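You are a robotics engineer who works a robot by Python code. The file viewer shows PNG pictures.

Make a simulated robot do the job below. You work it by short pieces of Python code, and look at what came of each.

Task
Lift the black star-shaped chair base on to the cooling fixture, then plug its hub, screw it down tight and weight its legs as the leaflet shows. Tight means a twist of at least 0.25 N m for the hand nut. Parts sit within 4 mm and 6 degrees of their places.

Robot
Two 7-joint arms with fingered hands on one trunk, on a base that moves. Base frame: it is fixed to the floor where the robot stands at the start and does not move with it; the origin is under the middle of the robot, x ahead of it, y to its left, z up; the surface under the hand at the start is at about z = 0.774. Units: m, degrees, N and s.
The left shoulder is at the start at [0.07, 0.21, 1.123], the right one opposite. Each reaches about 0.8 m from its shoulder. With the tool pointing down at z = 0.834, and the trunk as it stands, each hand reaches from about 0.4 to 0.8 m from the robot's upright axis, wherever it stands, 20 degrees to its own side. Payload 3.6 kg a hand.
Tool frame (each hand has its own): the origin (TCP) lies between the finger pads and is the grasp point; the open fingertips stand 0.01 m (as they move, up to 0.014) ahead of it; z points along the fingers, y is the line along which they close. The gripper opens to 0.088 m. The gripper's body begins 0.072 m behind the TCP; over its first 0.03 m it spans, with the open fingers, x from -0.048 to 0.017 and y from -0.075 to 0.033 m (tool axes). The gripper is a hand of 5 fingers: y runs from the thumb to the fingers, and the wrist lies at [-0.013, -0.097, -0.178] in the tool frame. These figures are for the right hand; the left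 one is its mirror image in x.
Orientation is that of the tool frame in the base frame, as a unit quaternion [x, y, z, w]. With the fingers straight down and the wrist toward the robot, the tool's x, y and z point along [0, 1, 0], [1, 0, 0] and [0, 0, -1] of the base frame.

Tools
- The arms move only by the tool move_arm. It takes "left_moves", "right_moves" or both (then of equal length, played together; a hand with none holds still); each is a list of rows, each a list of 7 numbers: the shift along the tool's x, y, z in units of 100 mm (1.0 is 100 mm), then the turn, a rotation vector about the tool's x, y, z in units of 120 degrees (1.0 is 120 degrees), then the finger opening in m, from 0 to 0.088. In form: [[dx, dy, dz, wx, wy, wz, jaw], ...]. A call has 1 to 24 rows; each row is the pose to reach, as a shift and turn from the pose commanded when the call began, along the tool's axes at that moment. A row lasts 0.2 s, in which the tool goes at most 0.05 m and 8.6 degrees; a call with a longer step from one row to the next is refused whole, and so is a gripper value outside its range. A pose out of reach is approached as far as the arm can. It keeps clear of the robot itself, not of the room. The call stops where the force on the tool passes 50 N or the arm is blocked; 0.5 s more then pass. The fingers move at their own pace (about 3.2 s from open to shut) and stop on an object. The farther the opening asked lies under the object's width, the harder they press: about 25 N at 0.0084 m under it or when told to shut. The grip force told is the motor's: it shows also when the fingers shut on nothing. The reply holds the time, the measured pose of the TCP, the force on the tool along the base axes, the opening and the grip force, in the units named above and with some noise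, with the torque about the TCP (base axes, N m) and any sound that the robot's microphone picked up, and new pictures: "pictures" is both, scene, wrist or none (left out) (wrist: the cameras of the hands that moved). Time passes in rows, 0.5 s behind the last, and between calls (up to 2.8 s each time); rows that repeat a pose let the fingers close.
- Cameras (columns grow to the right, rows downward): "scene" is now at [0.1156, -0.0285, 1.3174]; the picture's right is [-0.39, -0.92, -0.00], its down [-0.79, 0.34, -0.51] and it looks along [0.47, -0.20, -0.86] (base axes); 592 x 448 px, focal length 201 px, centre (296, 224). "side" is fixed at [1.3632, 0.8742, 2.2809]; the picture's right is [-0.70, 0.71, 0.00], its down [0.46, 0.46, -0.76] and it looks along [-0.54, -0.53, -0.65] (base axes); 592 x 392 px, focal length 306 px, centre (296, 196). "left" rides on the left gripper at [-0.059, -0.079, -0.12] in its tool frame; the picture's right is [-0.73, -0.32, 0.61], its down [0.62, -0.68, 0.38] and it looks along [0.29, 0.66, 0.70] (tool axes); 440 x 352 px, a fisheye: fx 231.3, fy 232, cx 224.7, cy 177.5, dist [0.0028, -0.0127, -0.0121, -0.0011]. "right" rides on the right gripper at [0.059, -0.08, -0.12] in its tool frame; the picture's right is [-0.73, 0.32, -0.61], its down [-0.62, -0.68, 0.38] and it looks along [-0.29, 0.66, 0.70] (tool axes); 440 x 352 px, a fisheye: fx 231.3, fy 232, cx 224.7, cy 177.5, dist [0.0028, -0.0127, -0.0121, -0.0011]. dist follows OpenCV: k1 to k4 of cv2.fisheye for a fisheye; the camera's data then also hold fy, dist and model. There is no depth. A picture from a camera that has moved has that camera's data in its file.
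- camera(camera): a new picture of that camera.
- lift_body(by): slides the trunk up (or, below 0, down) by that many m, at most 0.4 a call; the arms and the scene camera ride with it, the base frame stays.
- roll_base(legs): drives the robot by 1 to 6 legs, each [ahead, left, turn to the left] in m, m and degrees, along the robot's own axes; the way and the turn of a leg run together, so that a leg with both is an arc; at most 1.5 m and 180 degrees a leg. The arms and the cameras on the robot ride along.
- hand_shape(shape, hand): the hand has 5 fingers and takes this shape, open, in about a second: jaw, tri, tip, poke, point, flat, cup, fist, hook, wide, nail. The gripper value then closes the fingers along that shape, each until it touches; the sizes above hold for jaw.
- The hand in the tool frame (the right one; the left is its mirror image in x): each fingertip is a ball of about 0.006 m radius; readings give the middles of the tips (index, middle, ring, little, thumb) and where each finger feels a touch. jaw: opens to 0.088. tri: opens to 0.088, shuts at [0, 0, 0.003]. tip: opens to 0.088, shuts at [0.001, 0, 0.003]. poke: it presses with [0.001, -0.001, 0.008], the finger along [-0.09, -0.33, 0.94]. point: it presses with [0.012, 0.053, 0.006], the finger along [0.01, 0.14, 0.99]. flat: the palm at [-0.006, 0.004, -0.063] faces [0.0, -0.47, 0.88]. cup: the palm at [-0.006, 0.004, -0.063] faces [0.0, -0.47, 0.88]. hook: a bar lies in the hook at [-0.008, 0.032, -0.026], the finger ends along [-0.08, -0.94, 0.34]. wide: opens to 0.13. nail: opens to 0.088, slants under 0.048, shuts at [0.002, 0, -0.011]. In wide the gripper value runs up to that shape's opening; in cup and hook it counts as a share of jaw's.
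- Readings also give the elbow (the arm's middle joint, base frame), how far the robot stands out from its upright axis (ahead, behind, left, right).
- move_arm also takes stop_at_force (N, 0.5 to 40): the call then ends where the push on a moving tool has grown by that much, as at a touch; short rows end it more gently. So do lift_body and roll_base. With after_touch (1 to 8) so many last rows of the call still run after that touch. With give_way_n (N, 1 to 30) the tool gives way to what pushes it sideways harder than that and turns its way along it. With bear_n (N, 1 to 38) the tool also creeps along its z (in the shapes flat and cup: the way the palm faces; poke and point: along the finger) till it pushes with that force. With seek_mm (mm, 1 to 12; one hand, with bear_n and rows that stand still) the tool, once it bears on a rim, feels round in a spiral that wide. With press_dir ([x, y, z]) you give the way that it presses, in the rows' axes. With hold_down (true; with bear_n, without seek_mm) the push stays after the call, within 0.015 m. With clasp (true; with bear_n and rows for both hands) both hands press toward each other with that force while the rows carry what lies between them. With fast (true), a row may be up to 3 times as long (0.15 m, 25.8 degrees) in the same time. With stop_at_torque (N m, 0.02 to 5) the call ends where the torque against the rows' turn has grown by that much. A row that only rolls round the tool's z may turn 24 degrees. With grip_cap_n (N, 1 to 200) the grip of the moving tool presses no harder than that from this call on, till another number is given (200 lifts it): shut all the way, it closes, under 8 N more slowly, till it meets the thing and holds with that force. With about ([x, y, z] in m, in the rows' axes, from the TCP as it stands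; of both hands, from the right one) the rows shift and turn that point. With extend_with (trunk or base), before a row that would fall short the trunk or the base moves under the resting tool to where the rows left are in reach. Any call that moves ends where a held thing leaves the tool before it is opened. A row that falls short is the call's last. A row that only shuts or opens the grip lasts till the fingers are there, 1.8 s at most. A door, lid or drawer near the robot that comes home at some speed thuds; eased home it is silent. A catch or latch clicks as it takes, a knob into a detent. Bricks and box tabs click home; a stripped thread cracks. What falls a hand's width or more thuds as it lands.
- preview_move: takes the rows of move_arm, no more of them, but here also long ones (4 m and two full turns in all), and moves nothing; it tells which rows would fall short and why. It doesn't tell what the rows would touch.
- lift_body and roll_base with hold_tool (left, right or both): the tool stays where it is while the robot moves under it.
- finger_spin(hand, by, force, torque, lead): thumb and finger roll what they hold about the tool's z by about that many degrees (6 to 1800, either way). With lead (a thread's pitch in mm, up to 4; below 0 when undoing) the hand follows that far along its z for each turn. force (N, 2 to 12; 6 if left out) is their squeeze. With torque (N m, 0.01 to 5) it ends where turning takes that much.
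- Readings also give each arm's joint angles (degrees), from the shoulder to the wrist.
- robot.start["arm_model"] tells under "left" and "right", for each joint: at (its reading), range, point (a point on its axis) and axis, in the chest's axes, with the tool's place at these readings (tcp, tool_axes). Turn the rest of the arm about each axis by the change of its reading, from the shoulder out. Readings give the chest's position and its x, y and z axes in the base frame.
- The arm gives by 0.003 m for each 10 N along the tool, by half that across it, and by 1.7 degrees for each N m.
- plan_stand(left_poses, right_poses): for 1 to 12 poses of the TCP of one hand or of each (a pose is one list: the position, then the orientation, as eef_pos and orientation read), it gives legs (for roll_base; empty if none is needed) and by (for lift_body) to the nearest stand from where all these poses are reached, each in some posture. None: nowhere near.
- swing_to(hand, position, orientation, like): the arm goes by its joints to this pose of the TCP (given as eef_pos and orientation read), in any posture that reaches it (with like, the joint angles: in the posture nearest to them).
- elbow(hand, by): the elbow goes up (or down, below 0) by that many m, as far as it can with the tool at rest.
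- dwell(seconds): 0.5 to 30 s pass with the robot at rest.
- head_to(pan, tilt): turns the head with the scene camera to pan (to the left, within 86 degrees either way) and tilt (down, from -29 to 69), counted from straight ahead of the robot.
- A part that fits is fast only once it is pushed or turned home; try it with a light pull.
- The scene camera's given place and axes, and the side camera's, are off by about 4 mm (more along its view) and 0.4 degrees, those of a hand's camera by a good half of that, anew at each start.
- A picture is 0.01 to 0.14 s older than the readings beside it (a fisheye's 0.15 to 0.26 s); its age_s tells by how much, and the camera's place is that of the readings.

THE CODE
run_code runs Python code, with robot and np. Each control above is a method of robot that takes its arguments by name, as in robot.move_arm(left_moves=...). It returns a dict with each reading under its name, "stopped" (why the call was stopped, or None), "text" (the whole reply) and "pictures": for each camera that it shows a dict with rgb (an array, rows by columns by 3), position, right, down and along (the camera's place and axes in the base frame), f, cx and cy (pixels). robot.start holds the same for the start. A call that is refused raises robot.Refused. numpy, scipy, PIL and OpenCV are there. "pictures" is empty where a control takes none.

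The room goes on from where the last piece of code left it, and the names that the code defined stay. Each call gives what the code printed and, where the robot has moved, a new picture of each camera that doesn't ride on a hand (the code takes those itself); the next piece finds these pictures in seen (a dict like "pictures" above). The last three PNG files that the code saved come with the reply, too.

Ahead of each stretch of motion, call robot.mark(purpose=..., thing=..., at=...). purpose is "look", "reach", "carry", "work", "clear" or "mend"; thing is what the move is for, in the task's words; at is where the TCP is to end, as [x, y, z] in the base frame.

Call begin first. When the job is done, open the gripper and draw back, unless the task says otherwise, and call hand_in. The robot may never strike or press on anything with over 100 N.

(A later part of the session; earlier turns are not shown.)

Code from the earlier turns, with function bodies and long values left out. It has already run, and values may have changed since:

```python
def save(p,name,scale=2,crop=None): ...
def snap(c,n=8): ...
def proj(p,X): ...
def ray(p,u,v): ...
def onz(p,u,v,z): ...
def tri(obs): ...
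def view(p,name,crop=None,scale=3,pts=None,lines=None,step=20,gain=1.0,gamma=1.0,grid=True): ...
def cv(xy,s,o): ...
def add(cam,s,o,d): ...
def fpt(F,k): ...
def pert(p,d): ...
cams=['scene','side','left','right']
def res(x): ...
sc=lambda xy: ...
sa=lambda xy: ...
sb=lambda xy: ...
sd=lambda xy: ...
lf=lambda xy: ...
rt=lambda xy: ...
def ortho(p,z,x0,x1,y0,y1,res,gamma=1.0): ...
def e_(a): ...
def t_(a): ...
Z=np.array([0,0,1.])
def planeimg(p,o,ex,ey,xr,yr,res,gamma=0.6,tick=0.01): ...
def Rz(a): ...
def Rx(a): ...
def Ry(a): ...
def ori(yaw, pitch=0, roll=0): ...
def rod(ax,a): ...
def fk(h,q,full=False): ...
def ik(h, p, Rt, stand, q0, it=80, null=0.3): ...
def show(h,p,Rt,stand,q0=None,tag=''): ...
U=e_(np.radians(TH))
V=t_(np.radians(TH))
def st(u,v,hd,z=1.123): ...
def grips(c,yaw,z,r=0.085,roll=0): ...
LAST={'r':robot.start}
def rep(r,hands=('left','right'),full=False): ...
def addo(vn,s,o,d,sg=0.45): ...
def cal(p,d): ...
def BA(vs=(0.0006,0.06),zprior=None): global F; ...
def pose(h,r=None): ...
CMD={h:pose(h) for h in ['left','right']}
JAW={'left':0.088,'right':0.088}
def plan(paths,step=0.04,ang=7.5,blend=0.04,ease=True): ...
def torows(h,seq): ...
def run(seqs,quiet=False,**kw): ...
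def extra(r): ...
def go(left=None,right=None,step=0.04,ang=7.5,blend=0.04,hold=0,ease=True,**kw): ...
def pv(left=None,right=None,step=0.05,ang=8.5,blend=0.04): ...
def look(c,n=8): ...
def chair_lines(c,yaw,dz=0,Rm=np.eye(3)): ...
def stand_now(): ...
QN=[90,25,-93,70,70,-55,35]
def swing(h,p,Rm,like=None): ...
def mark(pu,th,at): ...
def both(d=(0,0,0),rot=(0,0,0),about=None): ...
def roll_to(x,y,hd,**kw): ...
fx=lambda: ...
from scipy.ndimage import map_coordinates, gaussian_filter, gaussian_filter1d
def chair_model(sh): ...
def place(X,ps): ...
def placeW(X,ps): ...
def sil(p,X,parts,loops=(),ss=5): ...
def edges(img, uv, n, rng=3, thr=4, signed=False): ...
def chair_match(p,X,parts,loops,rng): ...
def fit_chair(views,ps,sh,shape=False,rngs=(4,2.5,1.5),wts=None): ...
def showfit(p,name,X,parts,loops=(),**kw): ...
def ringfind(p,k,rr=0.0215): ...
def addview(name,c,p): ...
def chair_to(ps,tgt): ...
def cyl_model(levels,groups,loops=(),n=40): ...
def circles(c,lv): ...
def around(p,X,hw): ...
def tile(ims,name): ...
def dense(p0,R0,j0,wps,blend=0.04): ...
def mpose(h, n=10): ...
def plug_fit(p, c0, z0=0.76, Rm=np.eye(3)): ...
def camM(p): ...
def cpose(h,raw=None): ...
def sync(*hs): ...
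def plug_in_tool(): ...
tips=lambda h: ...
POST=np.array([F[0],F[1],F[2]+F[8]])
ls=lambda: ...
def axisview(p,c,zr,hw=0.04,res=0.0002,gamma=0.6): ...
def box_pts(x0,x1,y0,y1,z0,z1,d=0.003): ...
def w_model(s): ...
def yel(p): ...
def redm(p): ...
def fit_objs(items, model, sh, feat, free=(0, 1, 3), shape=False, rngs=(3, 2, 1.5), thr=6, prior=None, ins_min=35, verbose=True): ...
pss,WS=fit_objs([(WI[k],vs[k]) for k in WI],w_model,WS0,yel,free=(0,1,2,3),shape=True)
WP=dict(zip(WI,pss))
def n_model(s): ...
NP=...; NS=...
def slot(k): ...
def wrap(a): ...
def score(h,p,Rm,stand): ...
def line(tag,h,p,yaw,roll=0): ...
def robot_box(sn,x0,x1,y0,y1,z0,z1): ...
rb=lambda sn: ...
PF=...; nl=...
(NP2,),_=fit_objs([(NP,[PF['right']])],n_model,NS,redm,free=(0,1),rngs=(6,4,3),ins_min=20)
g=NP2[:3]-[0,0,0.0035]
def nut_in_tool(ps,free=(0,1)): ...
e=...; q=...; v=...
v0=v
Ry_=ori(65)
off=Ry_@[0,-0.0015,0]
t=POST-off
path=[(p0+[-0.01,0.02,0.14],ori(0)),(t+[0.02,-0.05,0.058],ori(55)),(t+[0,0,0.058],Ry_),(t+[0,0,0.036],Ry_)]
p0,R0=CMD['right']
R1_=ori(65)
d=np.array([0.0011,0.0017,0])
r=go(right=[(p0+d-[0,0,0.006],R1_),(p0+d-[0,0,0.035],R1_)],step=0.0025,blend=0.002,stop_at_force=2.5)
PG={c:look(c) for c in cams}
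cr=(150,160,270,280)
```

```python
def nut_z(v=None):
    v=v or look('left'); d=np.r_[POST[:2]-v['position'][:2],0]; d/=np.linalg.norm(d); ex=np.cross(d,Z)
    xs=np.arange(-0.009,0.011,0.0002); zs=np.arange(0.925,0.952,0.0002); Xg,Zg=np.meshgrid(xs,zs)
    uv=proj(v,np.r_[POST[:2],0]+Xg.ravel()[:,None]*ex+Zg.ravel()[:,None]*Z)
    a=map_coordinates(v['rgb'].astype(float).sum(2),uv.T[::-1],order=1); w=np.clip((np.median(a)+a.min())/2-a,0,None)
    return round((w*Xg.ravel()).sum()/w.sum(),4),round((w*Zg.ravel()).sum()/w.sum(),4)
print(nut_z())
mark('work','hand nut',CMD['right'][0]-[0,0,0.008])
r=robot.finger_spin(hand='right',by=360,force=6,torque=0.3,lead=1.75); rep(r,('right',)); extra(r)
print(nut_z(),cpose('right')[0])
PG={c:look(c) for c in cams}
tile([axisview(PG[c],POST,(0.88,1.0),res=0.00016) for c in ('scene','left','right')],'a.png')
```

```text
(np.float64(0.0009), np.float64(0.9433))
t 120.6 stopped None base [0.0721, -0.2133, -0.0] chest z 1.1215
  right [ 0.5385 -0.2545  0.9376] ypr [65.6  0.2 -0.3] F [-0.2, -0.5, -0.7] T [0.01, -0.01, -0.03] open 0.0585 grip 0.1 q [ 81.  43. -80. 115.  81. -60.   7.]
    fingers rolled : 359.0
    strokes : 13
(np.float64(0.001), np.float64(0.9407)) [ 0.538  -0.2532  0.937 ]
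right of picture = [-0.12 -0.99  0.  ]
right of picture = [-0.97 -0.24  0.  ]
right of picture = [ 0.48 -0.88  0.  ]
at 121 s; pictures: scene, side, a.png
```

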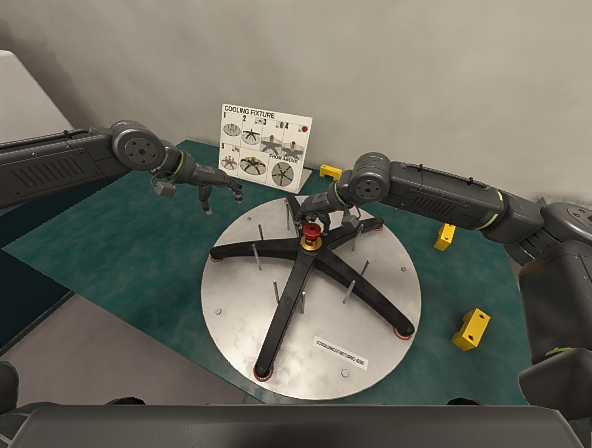

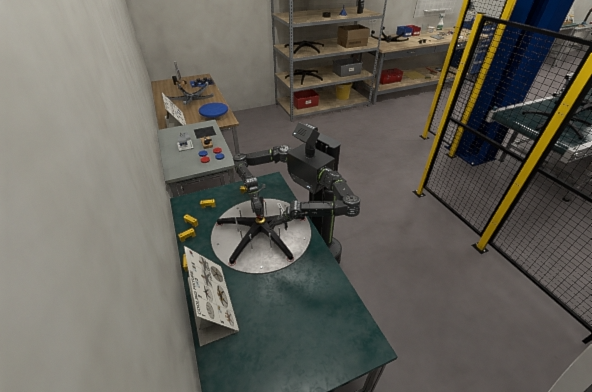

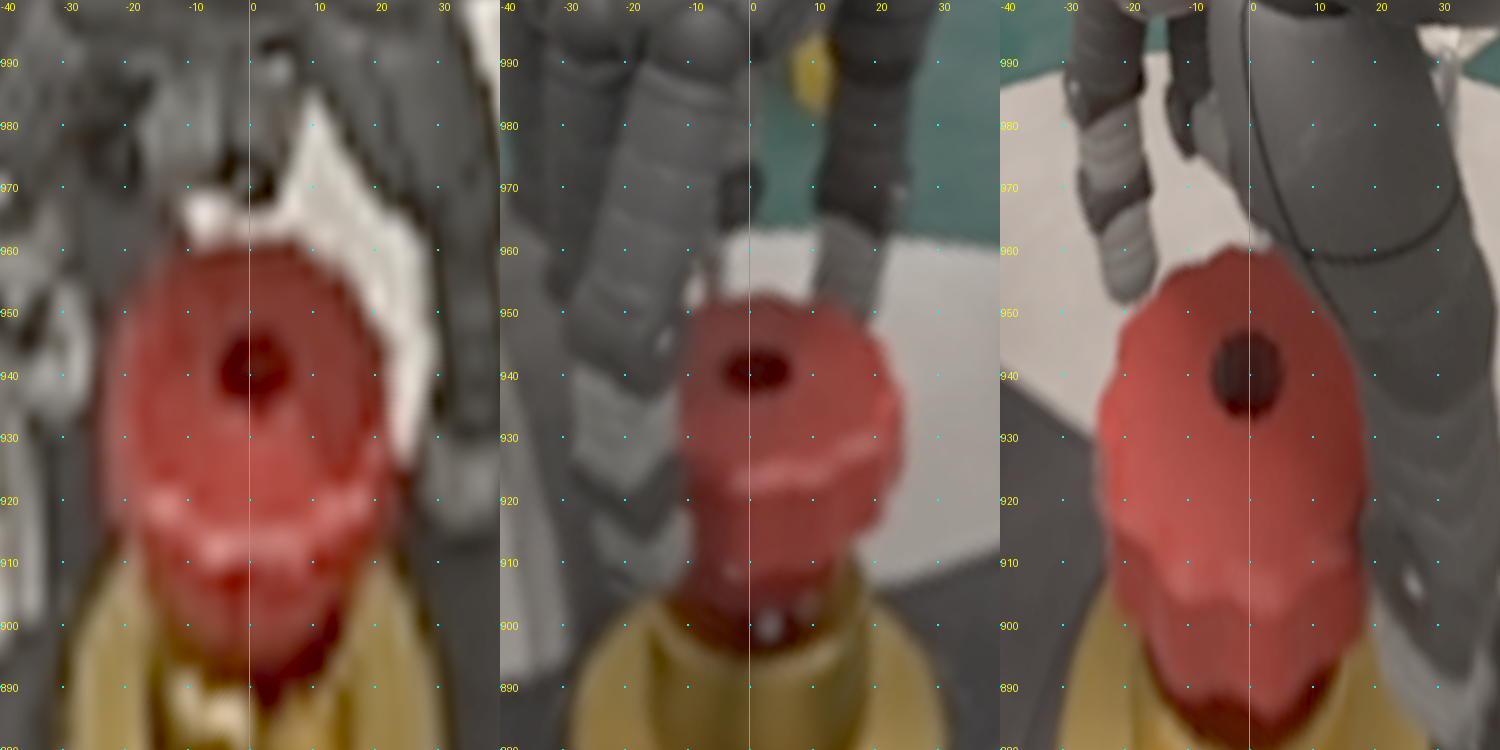

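```python
mark('work','hand nut',cpose('right')[0]-[0,0,0.006])
r=robot.finger_spin(hand='right',by=1000,force=7,torque=0.35,lead=2.9); rep(r,('right',)); extra(r); print(r['text'][-400:])
print(nut_z(),cpose('right')[0])
PG={c:look(c) for c in cams}
tile([axisview(PG[c],POST,(0.88,1.0),res=0.00016) for c in ('scene','left','right')],'a.png')
```

```text
t 213.5 stopped the grip shut on nothing base [0.0719, -0.2132, -0.0] chest z 1.1213
  right [ 0.5604 -0.2808  0.9317] ypr [67.2 -0.4  1.4] F [2.2, 0.3, -0.5] T [0.0, 0.0, -0.03] open 0.0 grip 6.0 q [ 110.   42. -117.  109.  107.  -36.   -8.]
    left_mean force : [-0.35, 0.18, 0.01]
    right_mean force : [10.08, -0.79, 0.52]
    right_touch : [[0.0044, 0.0108, -0.0003], None, None, None, None]
    fingers rolled : 980.0
    strokes : 29
 -8.3]
right_elbow: [0.381, -0.6096, 1.1942]
trunk travel left (down, up): [-0.657, 0.283]
robot x, y, heading: [0.0719, -0.2132, -0.0]
stands out: [0.556, 0.267, 0.537, 0.468]
chest position: [0.0787, -0.2148, 1.1213]
chest axes: [[1.0, 0.0005, -0.0035], [-0.0005, 1.0, -0.0005], [0.0035, 0.0005, 1.0]]
head pan, tilt: [-0.1, 48.0]
fingers rolled: 980.0
strokes: 29
stopped: the grip shut on nothing
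(np.float64(-0.0003), np.float64(0.9374)) [ 0.5586 -0.2781  0.9305]
right of picture = [-0.12 -0.99  0.  ]
right of picture = [-0.97 -0.24  0.  ]
right of picture = [ 0.77 -0.64  0.  ]
at 214 s; pictures: scene, side, a.png
```

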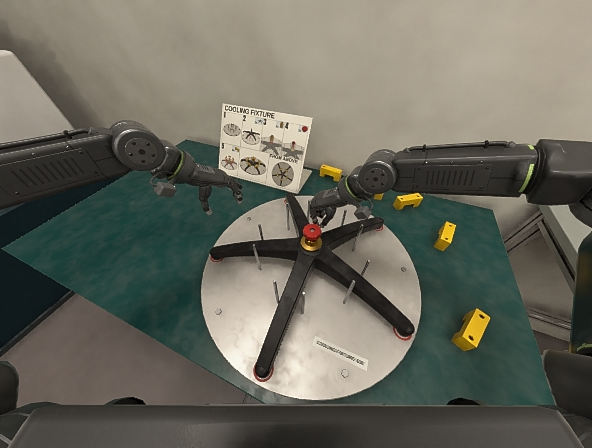

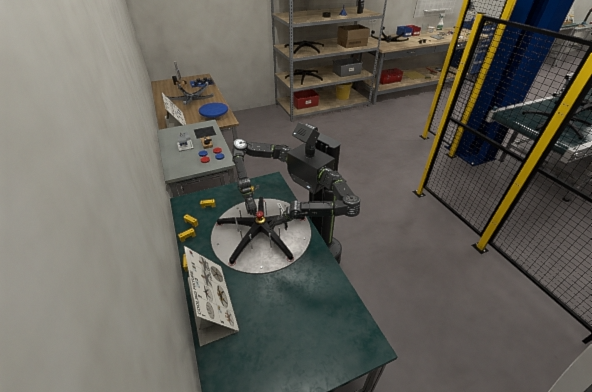

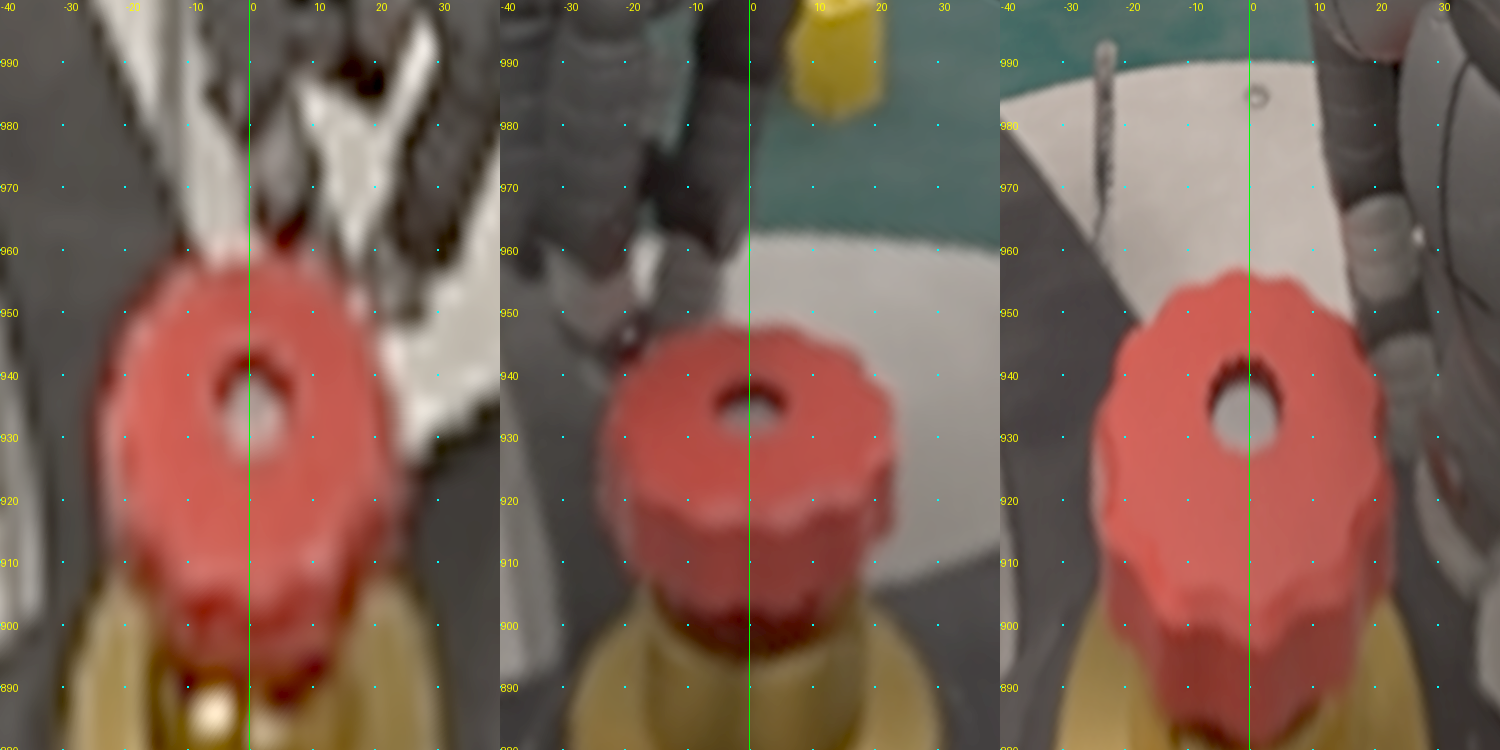

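```python
sync('right'); p0,R0=CMD['right']
g=np.r_[POST[:2]+[0.0003,0.0003],0.9295]
mark('mend','hand nut',g)
JAW['right']=0.0
r=go(right=[(p0+R0@[-0.008,0,0]+[0,0,0.008],R0,0.0),(p0+R0@[-0.006,0,0]+[0,0,0.04],ori(70),0.0),(g+[0,0,0.045],ori(85),0.05)],step=0.012,blend=0.012)
r=robot.hand_shape(shape='tri',hand='right'); rep(r,('right',)); JAW['right']=0.088
sync('right'); print(CMD['right'][0])
r=go(right=[(g+[0,0,0.025],ori(85),0.07),(g+[0,0,0.008],ori(85),0.062)],step=0.008)
def nut_top_tool():
    v=look('right'); p,Rm=cpose('right'); c=np.r_[POST[:2],0.9352]
    xs=np.arange(-0.012,0.012,0.0002); Xg,Yg=np.meshgrid(xs,xs); pts=c+np.stack([Xg.ravel(),Yg.ravel(),0*Xg.ravel()],-1)
    a=map_coordinates(redm(v),proj(v,pts).T[::-1],order=1); w=(a<0.6*np.median(a))&(np.hypot(Xg,Yg).ravel()<0.011)
    q=pts[w].mean(0); return Rm.T@(q-p),q,v
e,q,v=nut_top_tool(); print(e,q)
view(v,'a.png',around(v,q,60),8,gamma=0.7,lines=circles(q,[(0.006,0),(0.0235,-0.003),(0.0235,-0.015)]),pts=tips('right'))
```

```text
right err mm [ 0.5 -2.8  0.5] deg [ 0.1  -0.35  0.07]
t 215.8 stopped None base [0.0721, -0.2133, -0.0] chest z 1.1213
  right [ 0.5395 -0.2578  0.975 ] ypr [85.1  0.1 -0.3] F [-0.2, 0.2, 0.6] T [0.03, 0.03, 0.01] open 0.0494 grip 0.0 q [ 109.   40. -108.  107.  119.  -47.  -29.]
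    right joints allow a turn about the tool's z of : [180.0, -60.0]
t 216.7 stopped None base [0.0721, -0.2133, -0.0] chest z 1.1213
  right [ 0.5396 -0.2578  0.9749] ypr [85.1  0.1 -0.3] F [-0.2, 0.5, 0.9] T [0.01, 0.02, 0.0] open 0.0815 grip 0.0 q [ 109.   40. -108.  107.  119.  -47.  -29.]
[ 0.5384 -0.2569  0.9732]
   right err mm [ 0.6 -0.4  2.6] deg [-0.01 -0.34  0.53]
t 218.5 stopped None base [0.0721, -0.2133, -0.0] chest z 1.1213
  right [ 0.5396 -0.2554  0.9401] ypr [85.5  0.  -0.3] F [0.1, -0.2, -0.3] T [0.01, -0.02, 0.04] open 0.0626 grip 0.0 q [ 105.   39. -109.  107.  116.  -44.  -30.]
    right joints allow a turn about the tool's z of : [20.0, -70.0]
[ 0.0001 -0.0008  0.0046] [ 0.5398 -0.2546  0.9352]
at 218 s; pictures: scene, side, a.png
```

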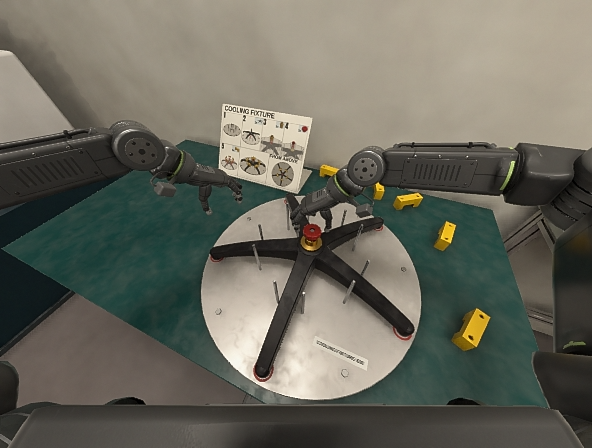

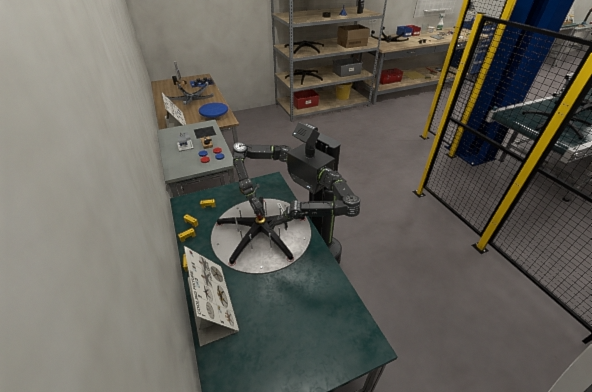

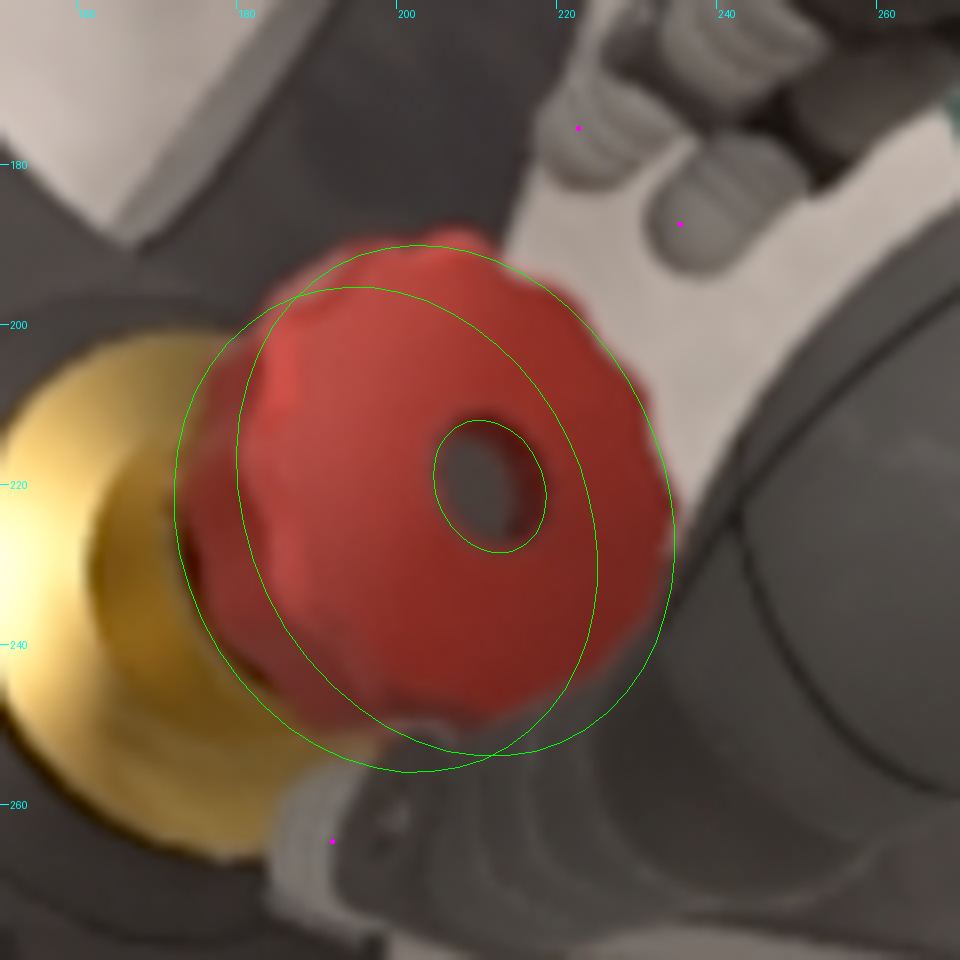

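```python
sync('right'); p0,R0=CMD['right']; g=np.r_[q[:2],0.9292]
mark('reach','hand nut',g)
sq=plan({'right':[(g,R0,0.056)]},step=0.004); sq['right']+=[(g,R0,0.0)]
r=run(sq,grip_cap_n=7); t=r.get('right_touch')
e,q,vb=nut_top_tool(); print(e,q); lb=look('left')
if t and t[0] and t[1] and t[4] and abs(e[0])<0.002:
    mark('work','hand nut',g)
    r=run({'right':[(g,R0,0.0)]*2},grip_cap_n=20)
    r=run({'right':[(g,Rz(-2*i)@R0,0.0) for i in range(1,21)]},stop_at_torque=0.4)
e,q,v=nut_top_tool(); print(e,q); la=look('left')
cr=(150,160,270,280); tile([view(vb,None,cr,6,gamma=0.7),view(v,None,cr,6,gamma=0.7)],'b.png')
tile([axisview(c,POST,(0.88,0.98),res=0.00012) for c in (lb,la)],'a.png')
```

```text
right err mm [ 0.4 -0.4  0.3] deg [0.06 0.04 0.21]
t 221.5 stopped None base [0.0721, -0.2133, -0.0] chest z 1.1213
  right [ 0.5402 -0.255   0.9295] ypr [85.5  0.  -0.2] F [-0.7, 2.0, 0.1] T [0.01, 0.03, 0.03] open 0.0401 grip 7.1 q [ 103.   39. -109.  107.  115.  -43.  -30.]
    right_touch : [[0.0051, 0.022, 0.0046], [-0.0066, 0.0214, 0.0026], None, None, [0.0007, -0.0249, 0.0031]]
    right joints allow a turn about the tool's z of : [20.0, -70.0]
[ 0.0017 -0.0014 -0.007 ] [ 0.5365 -0.2549  0.9352]
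   right err mm [ 0.4 -0.4  0.3] deg [ 0.06 -0.07  0.32]
t 222.5 stopped None base [0.0721, -0.2133, -0.0] chest z 1.1213
  right [ 0.5402 -0.255   0.9295] ypr [85.6  0.  -0.3] F [0.8, 0.4, -0.4] T [0.03, 0.0, 0.08] open 0.0365 grip 20.2 q [ 103.   39. -109.  106.  115.  -43.  -30.]
    left_mean force : [0.07, 0.09, 0.05]
    right_mean force : [0.38, 0.37, 0.36]
    right_touch : [[0.007, 0.0224, 0.0039], [-0.0073, 0.0203, 0.003], None, None, [-0.0002, -0.0257, 0.0032]]
    right joints allow a turn about the tool's z of : [20.0, -70.0]
t 229.6 stopped stopped in row 17 (right hand): the torque grew by the amount asked; the commanded pose is now the measured one base [0.0721, -0.2133, -0.0] chest z 1.1217
  right [ 0.5382 -0.2534  0.9295] ypr [55.6  0.   0.3] F [0.0, 1.0, 1.5] T [0.01, -0.06, 0.4] open 0.0336 grip 19.8 q [ 118.   36. -125.  118.   82.  -30.   31.]
    right_touch : [[0.0071, 0.0209, 0.0026], [-0.0074, 0.0202, 0.0029], None, None, [-0.0013, -0.0256, 0.0028]]
    right joints allow a turn about the tool's z of : [150.0, 0.0]
    stopped in row 17 (right hand) : the torque grew by the amount asked; the commanded pose is now the measured one
[-0.002  -0.0014 -0.0076] [ 0.5374 -0.2555  0.9352]
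right of picture = [-0.97 -0.24  0.  ]
right of picture = [-0.97 -0.24  0.  ]
at 230 s; pictures: scene, side, b.png, a.png
```

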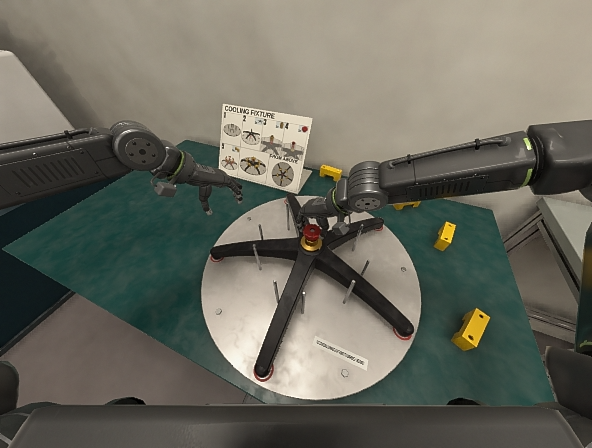

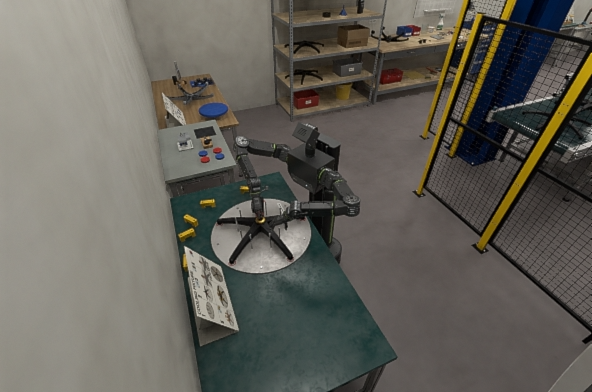

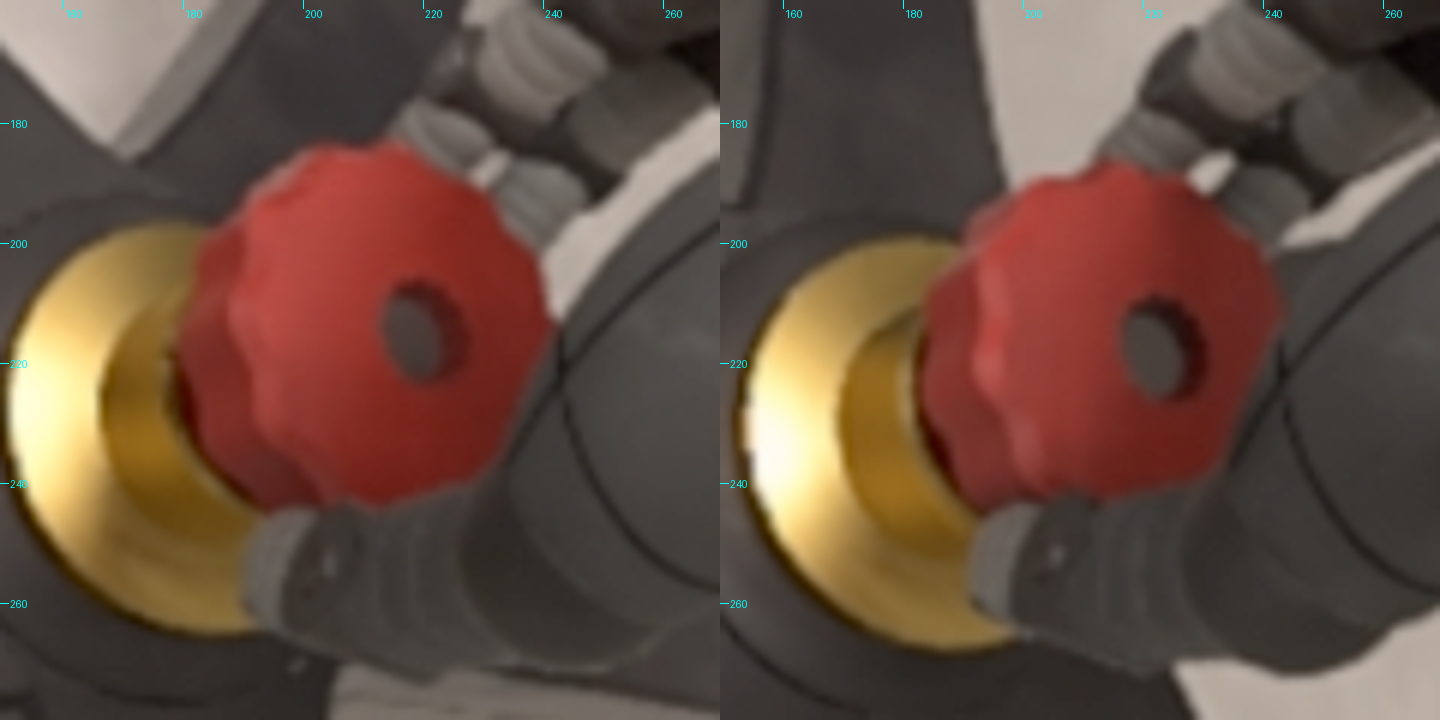

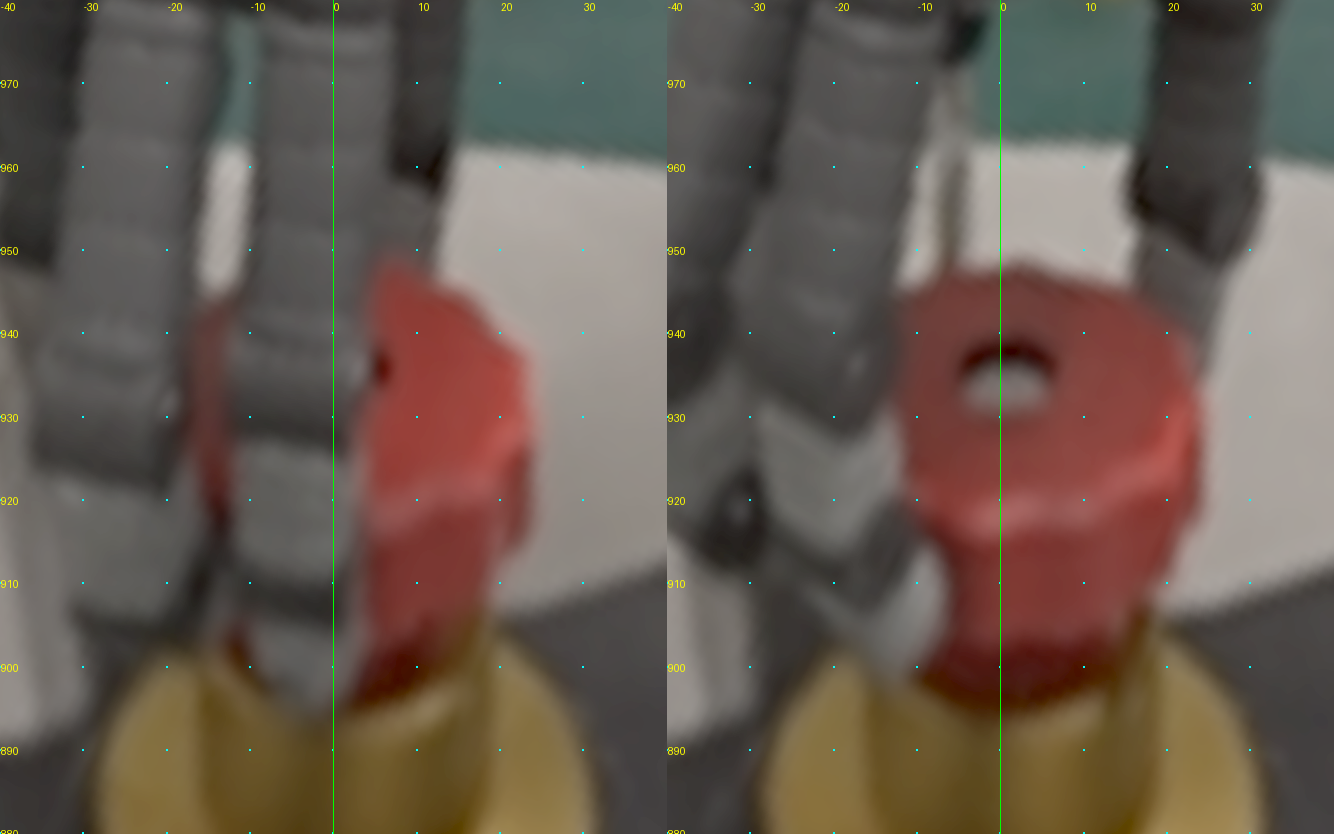

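```python
p0,R0=CMD['right']
mark('clear','hand nut',p0+[0,-0.05,0.06])
JAW['right']=0.06
sq=plan({'right':[(p0+[0,0,0.035],R0,0.06),(p0+[0,-0.06,0.06],ori(54),0.055)]},step=0.025,blend=0.02)
sq['right']=[(p0,R0,0.06)]+sq['right']
r=run(sq)
qr=r['right_joint angles']; ql=r['left_joint angles']
for sC in [(0.16,-0.24,0,1.121),(0.15,-0.26,0,1.121),(0.15,-0.26,0,1.08)]:
    print(sC,np.array([sC[0],sC[1],0])@U,np.array([sC[0],sC[1],0])@V)
    for k in (4,3): show('right',WP[k][:3]-[0,0,0.009],ori(WP[k][3]+90),sC,QN,'W%d'%k)
    for k in (4,3):
        for z in (0.875,0.97): show('right',slot(k)[0]+[0,0,z],ori(wrap(slot(k)[1])),sC,QN,'slot%d'%k)
    show('left',[0.62,0.08,0.99],ori(-75),sC,ql,'park')
PH={c:look(c) for c in cams}
for uv in [(40,272),(120,318),(200,365),(260,400)]: q=onz(PH['scene'],*uv,0.76); print(q@U,q@V)
view(PH['scene'],'a.png',None,2.5,gamma=0.7,lines=[np.array([0.247*U+v_*V+0.76*Z for v_ in np.linspace(-0.6,0.9,20)])])
tile([axisview(PH[c],POST,(0.85,0.97),res=0.00016) for c in ('scene','left','right')],'b.png')
```

```text
right err mm [ 3.3 -2.3 -0.5] deg [ 0.25  0.04 -0.36]
t 232.3 stopped None base [0.0721, -0.2133, -0.0] chest z 1.1214
  right [ 0.5398 -0.3155  0.9871] ypr [53.6  0.2  0.2] F [-0.4, 0.8, -0.6] T [0.01, 0.04, 0.0] open 0.0557 grip 0.0 q [ 125.   49. -123.  120.   99.  -38.   14.]
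    right joints allow a turn about the tool's z of : [150.0, -90.0]
(0.16, -0.24, 0, 1.121) 0.24000037713555025 -0.15999943429523011
W4 right [ 45.  73. -58.  66. 121. -62. -77.] err 0.000 margin 19 elbow [ 0.32 -0.74  1.05]
W3 right [ 65.  48. -71.  47.  91. -44. -21.] err 0.000 margin 37 elbow [ 0.44 -0.66  1.04]
slot4 right [ 80.  14. -92. 104.  75. -51.   7.] err 0.000 margin 30 elbow [ 0.53 -0.49  1.07]
slot4 right [ 95.  14. -91. 105.  90. -52.   8.] err 0.000 margin 29 elbow [ 0.53 -0.49  1.15]
slot3 right [  95.   19. -109.  103.   52.  -64.   85.] err 0.000 margin 17 elbow [ 0.53 -0.52  1.14]
slot3 right [ 111.   19. -110.  104.   69.  -63.   80.] err 0.000 margin 18 elbow [ 0.51 -0.53  1.22]
park left [103.  77. -97.  99. 124. -73. -56.] err 0.000 margin 8 elbow [0.33 0.26 1.14]
(0.15, -0.26, 0, 1.121) 0.23846196817858475 -0.18230713022917025
W4 right [ 46.  72. -59.  69. 119. -60. -74.] err 0.000 margin 21 elbow [ 0.31 -0.75  1.05]
W3 right [ 66.  45. -72.  47.  89. -43. -18.] err 0.000 margin 38 elbow [ 0.44 -0.67  1.04]
slot4 right [ 80.  10. -92.  99.  77. -51.   5.] err 0.000 margin 30 elbow [ 0.52 -0.49  1.07]
slot4 right [ 95.  10. -90. 100.  91. -53.   6.] err 0.000 margin 28 elbow [ 0.52 -0.49  1.15]
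slot3 right [  95.   16. -108.   98.   54.  -63.   83.] err 0.000 margin 18 elbow [ 0.52 -0.52  1.14]
slot3 right [ 110.   16. -109.  100.   70.  -62.   79.] err 0.000 margin 19 elbow [ 0.51 -0.52  1.22]
park left [104.  76. -99.  94. 125. -75. -60.] err 0.000 margin 6 elbow [0.32 0.24 1.14]
(0.15, -0.26, 0, 1.08) 0.23846196817858475 -0.18230713022917025
W4 right [ 56.  76. -67.  73. 121. -62. -70.] err 0.000 margin 19 elbow [ 0.31 -0.76  1.04]
W3 right [ 71.  49. -75.  52.  88. -47. -14.] err 0.000 margin 34 elbow [ 0.43 -0.68  1.02]
slot4 right [ 87.  10. -91. 100.  83. -52.   6.] err 0.000 margin 29 elbow [ 0.52 -0.49  1.06]
slot4 right [101.  10. -89.  99.  98. -54.   5.] err 0.000 margin 27 elbow [ 0.52 -0.49  1.14]
slot3 right [ 102.   16. -109.   99.   61.  -63.   82.] err 0.000 margin 18 elbow [ 0.52 -0.52  1.13]
slot3 right [ 116.   15. -109.   98.   77.  -63.   76.] err 0.000 margin 18 elbow [ 0.49 -0.52  1.21]
park left [ 115.   74. -105.   92.  128.  -78.  -58.] err 0.000 margin 3 elbow [0.32 0.24 1.12]
0.24763227798680718 0.7396720763767846
0.24890071119839316 0.38177973090189576
0.24830192644707152 0.11310834295426127
0.24829674090681864 -0.04676045960216236
right of picture = [-0.12 -0.99  0.  ]
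right of picture = [-0.97 -0.24  0.  ]
right of picture = [ 0.68 -0.73  0.  ]
at 232 s; pictures: scene, side, a.png, b.png
```

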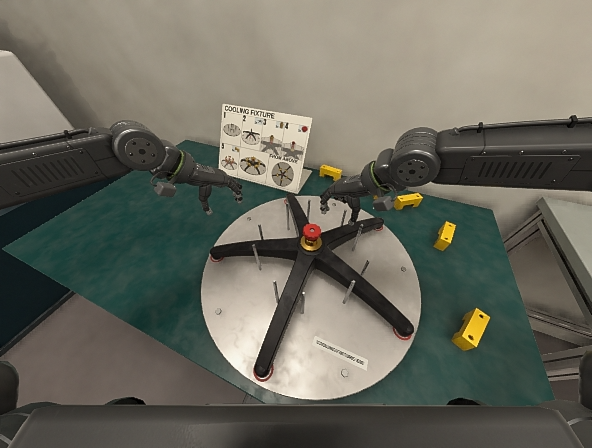

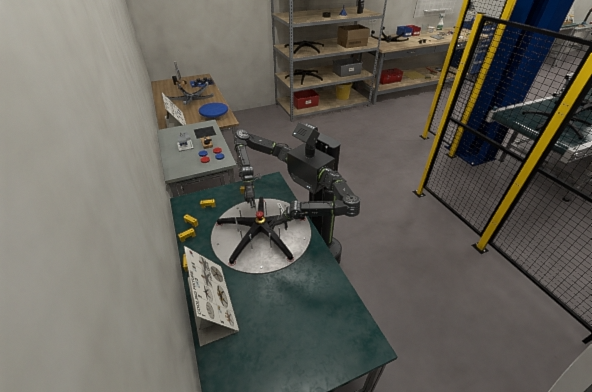

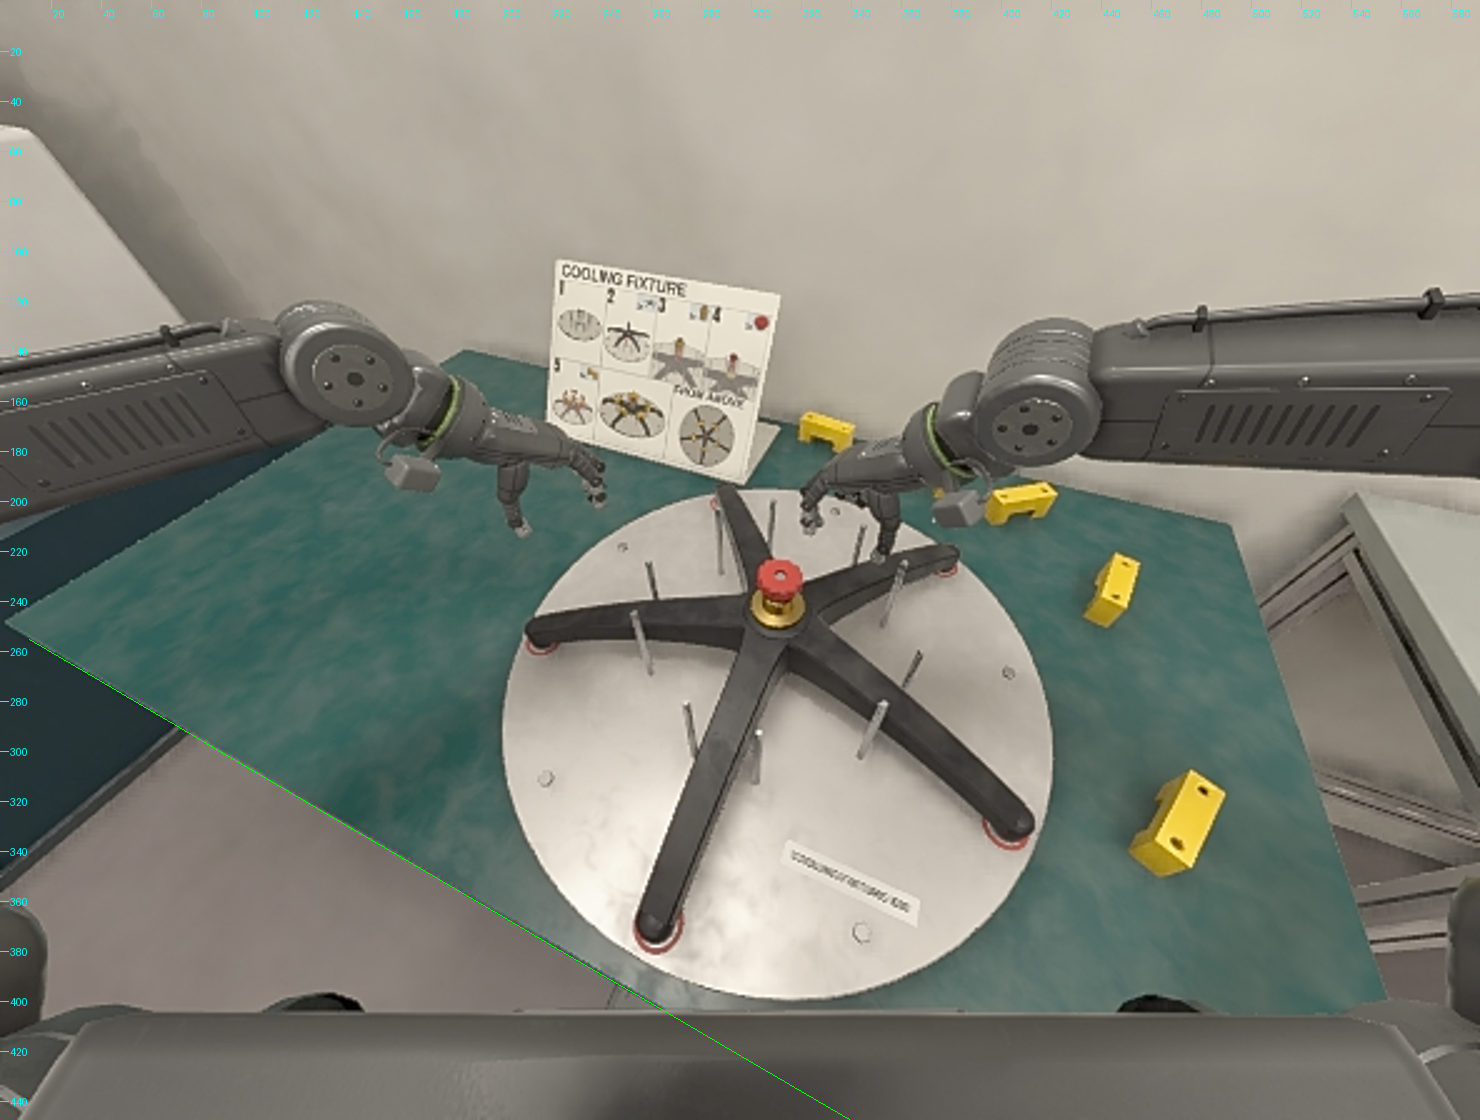

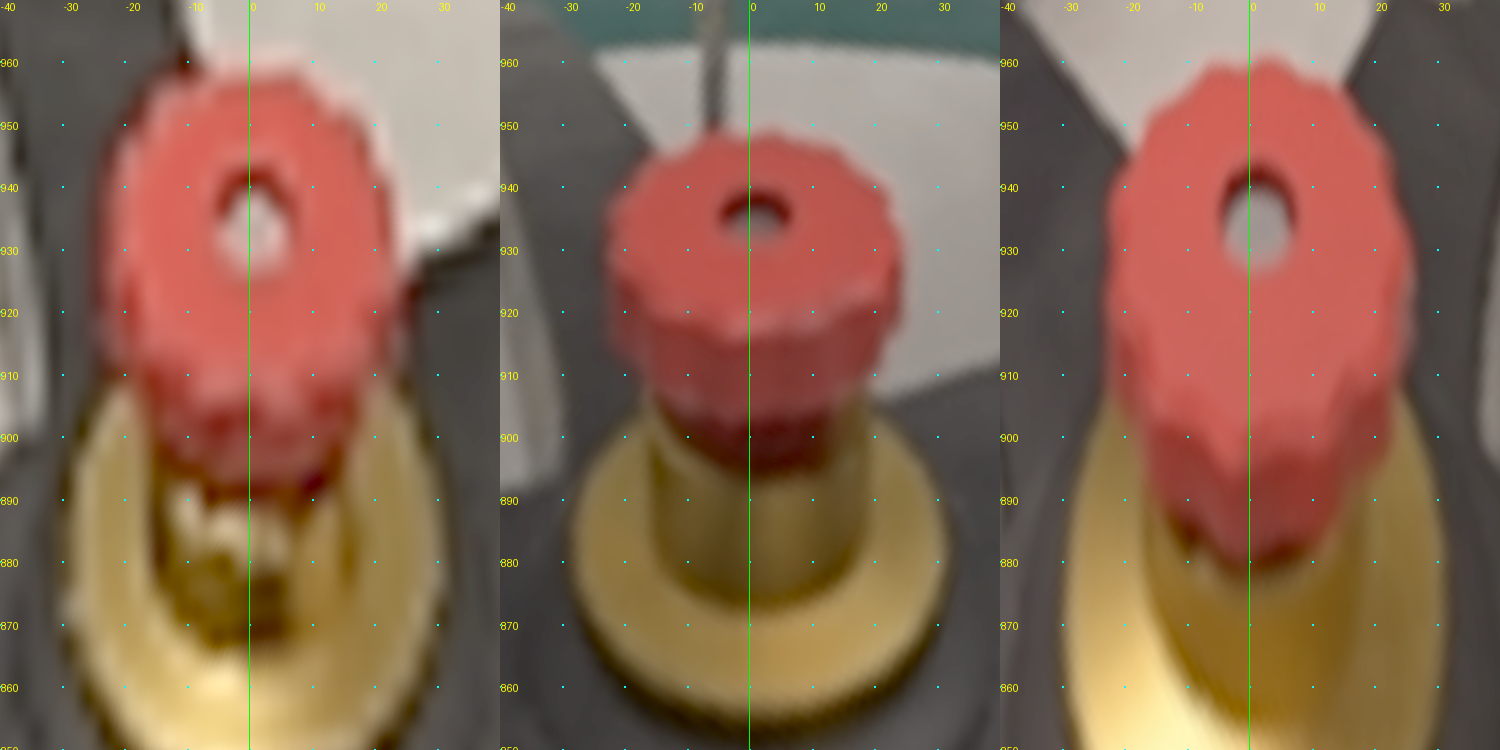

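```python
WT='leg weight'
def gpose(k,sgn=1,depth=0.010): return WP[k][:3]-[0,0,depth],ori(WP[k][3]+90*sgn)
g,Rg=gpose(4)
mark('reach',WT,g)
r=roll_to(0.15,-0.245,0); sync()
path=[(g+[0,0.10,0.16],Rg,0.05),(g+[0,0,0.075],Rg,0.048),(g+[0,0,0.03],Rg,0.048)]
lp=[([0.64,0.05,0.99],ori(-68))]
r=pv(left=lp,right=path+[(g,Rg)])
if 'short' not in r['text'] and not LAST['r']['stopped']:
    r=go(left=lp,right=path,step=0.04,blend=0.05)
def w_fit(ps,views,free=(0,1,3),prior=None,rngs=(6,3,2)):
    (q,),_=fit_objs([(ps,views)],w_model,WS,yel,free=free,rngs=rngs,prior=prior); return q
def w_lines(ps):
    l,w,h,a,b=WS; prof=np.array([(-l,0),(l,0),(l,-h),(a,-h),(a,-b),(-a,-b),(-a,-h),(-l,-h),(-l,0)]); out=[]
    for y in (-w,w):
        for i in range(8): out.append(np.linspace([prof[i][0],y,prof[i][1]],[prof[i+1][0],y,prof[i+1][1]],8))
    for x,z in prof[[0,1,2,7]]: out.append(np.linspace([x,-w,z],[x,w,z],5))
    out+=circles([0.036,0,0],[(0.005,0)])+circles([-0.036,0,0],[(0.005,0)])
    return [placeW(o,ps) for o in out]
PI={c:look(c) for c in cams}
q=w_fit(WP[4],[PI['right']]); print(q,WP[4],cpose('right')[0])
view(PI['right'],'a.png',around(PI['right'],q[:3]-[0,0,0.015],80),6.5,gamma=0.7,lines=w_lines(q))
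view(PI['left'],'b.png',None,2.5,gamma=0.7,pts=fx())
```

```text
t 234.1 stopped None base [0.1518, -0.2443, 0.1] chest z 1.1212
  left [ 0.6484 -0.0674  0.9909] ypr [-55.2   0.1   0.3] F [-0.5, 0.3, -0.7] T [0.01, 0.0, 0.01] open 0.0612 grip 0.0 q [ 114.   60. -110.  112.  106.  -50.   -8.]
  right [ 0.6163 -0.346   0.989 ] ypr [53.6  0.2  0.2] F [-0.2, -0.2, -0.2] T [0.01, 0.01, -0.02] open 0.0557 grip 0.0 q [ 125.   49. -123.  120.   99.  -38.   14.]
10 rows: every row is in reach
left fingertips at the last pose, as now bent (base frame): [[0.651, 0.012, 0.986], [0.665, 0.018, 0.985], [0.677, 0.023, 0.989], [0.69, 0.027, 1.0], [0.628, 0.084, 0.987]]
right fingertips at the last pose, as now bent (base frame): [[0.659, -0.698, 0.795], [0.67, -0.707, 0.795], [0.658, -0.747, 0.844], [0.665, -0.754, 0.85], [0.624, -0.757, 0.795]]
   left err mm [ 2.4 -0.9  0.2] deg [-0.09 -0.13  0.26]
   right err mm [ 6.  -2.2  1.3] deg [0.25 0.04 0.47]
t 237.9 stopped None base [0.1518, -0.2443, 0.1] chest z 1.1207
  left [0.6424 0.0491 0.9902] ypr [-67.7   0.1   0.1] F [0.0, 0.2, 1.2] T [0.03, 0.01, 0.03] open 0.0612 grip 0.1 q [ 108.   72. -104.   99.  122.  -65.  -47.]
  right [ 0.6462 -0.7309  0.8282] ypr [53.6  0.2  0.2] F [0.3, 0.4, -0.1] T [-0.01, 0.02, 0.0] open 0.0489 grip 0.0 q [  96.   74. -121.   67.  143.  -56.  -83.]
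    left joints allow a turn about the tool's z of : [30.0, -130.0]
    right joints allow a turn about the tool's z of : [40.0, -30.0]
[(76, 0.44)]
[  0.6407  -0.7273   0.8069 -36.2276   0.       0.    ] [  0.6402  -0.7287   0.8069 -36.8362   0.       0.    ] [ 0.6446 -0.7282  0.8272]
at 238 s; pictures: scene, side, a.png, b.png
```

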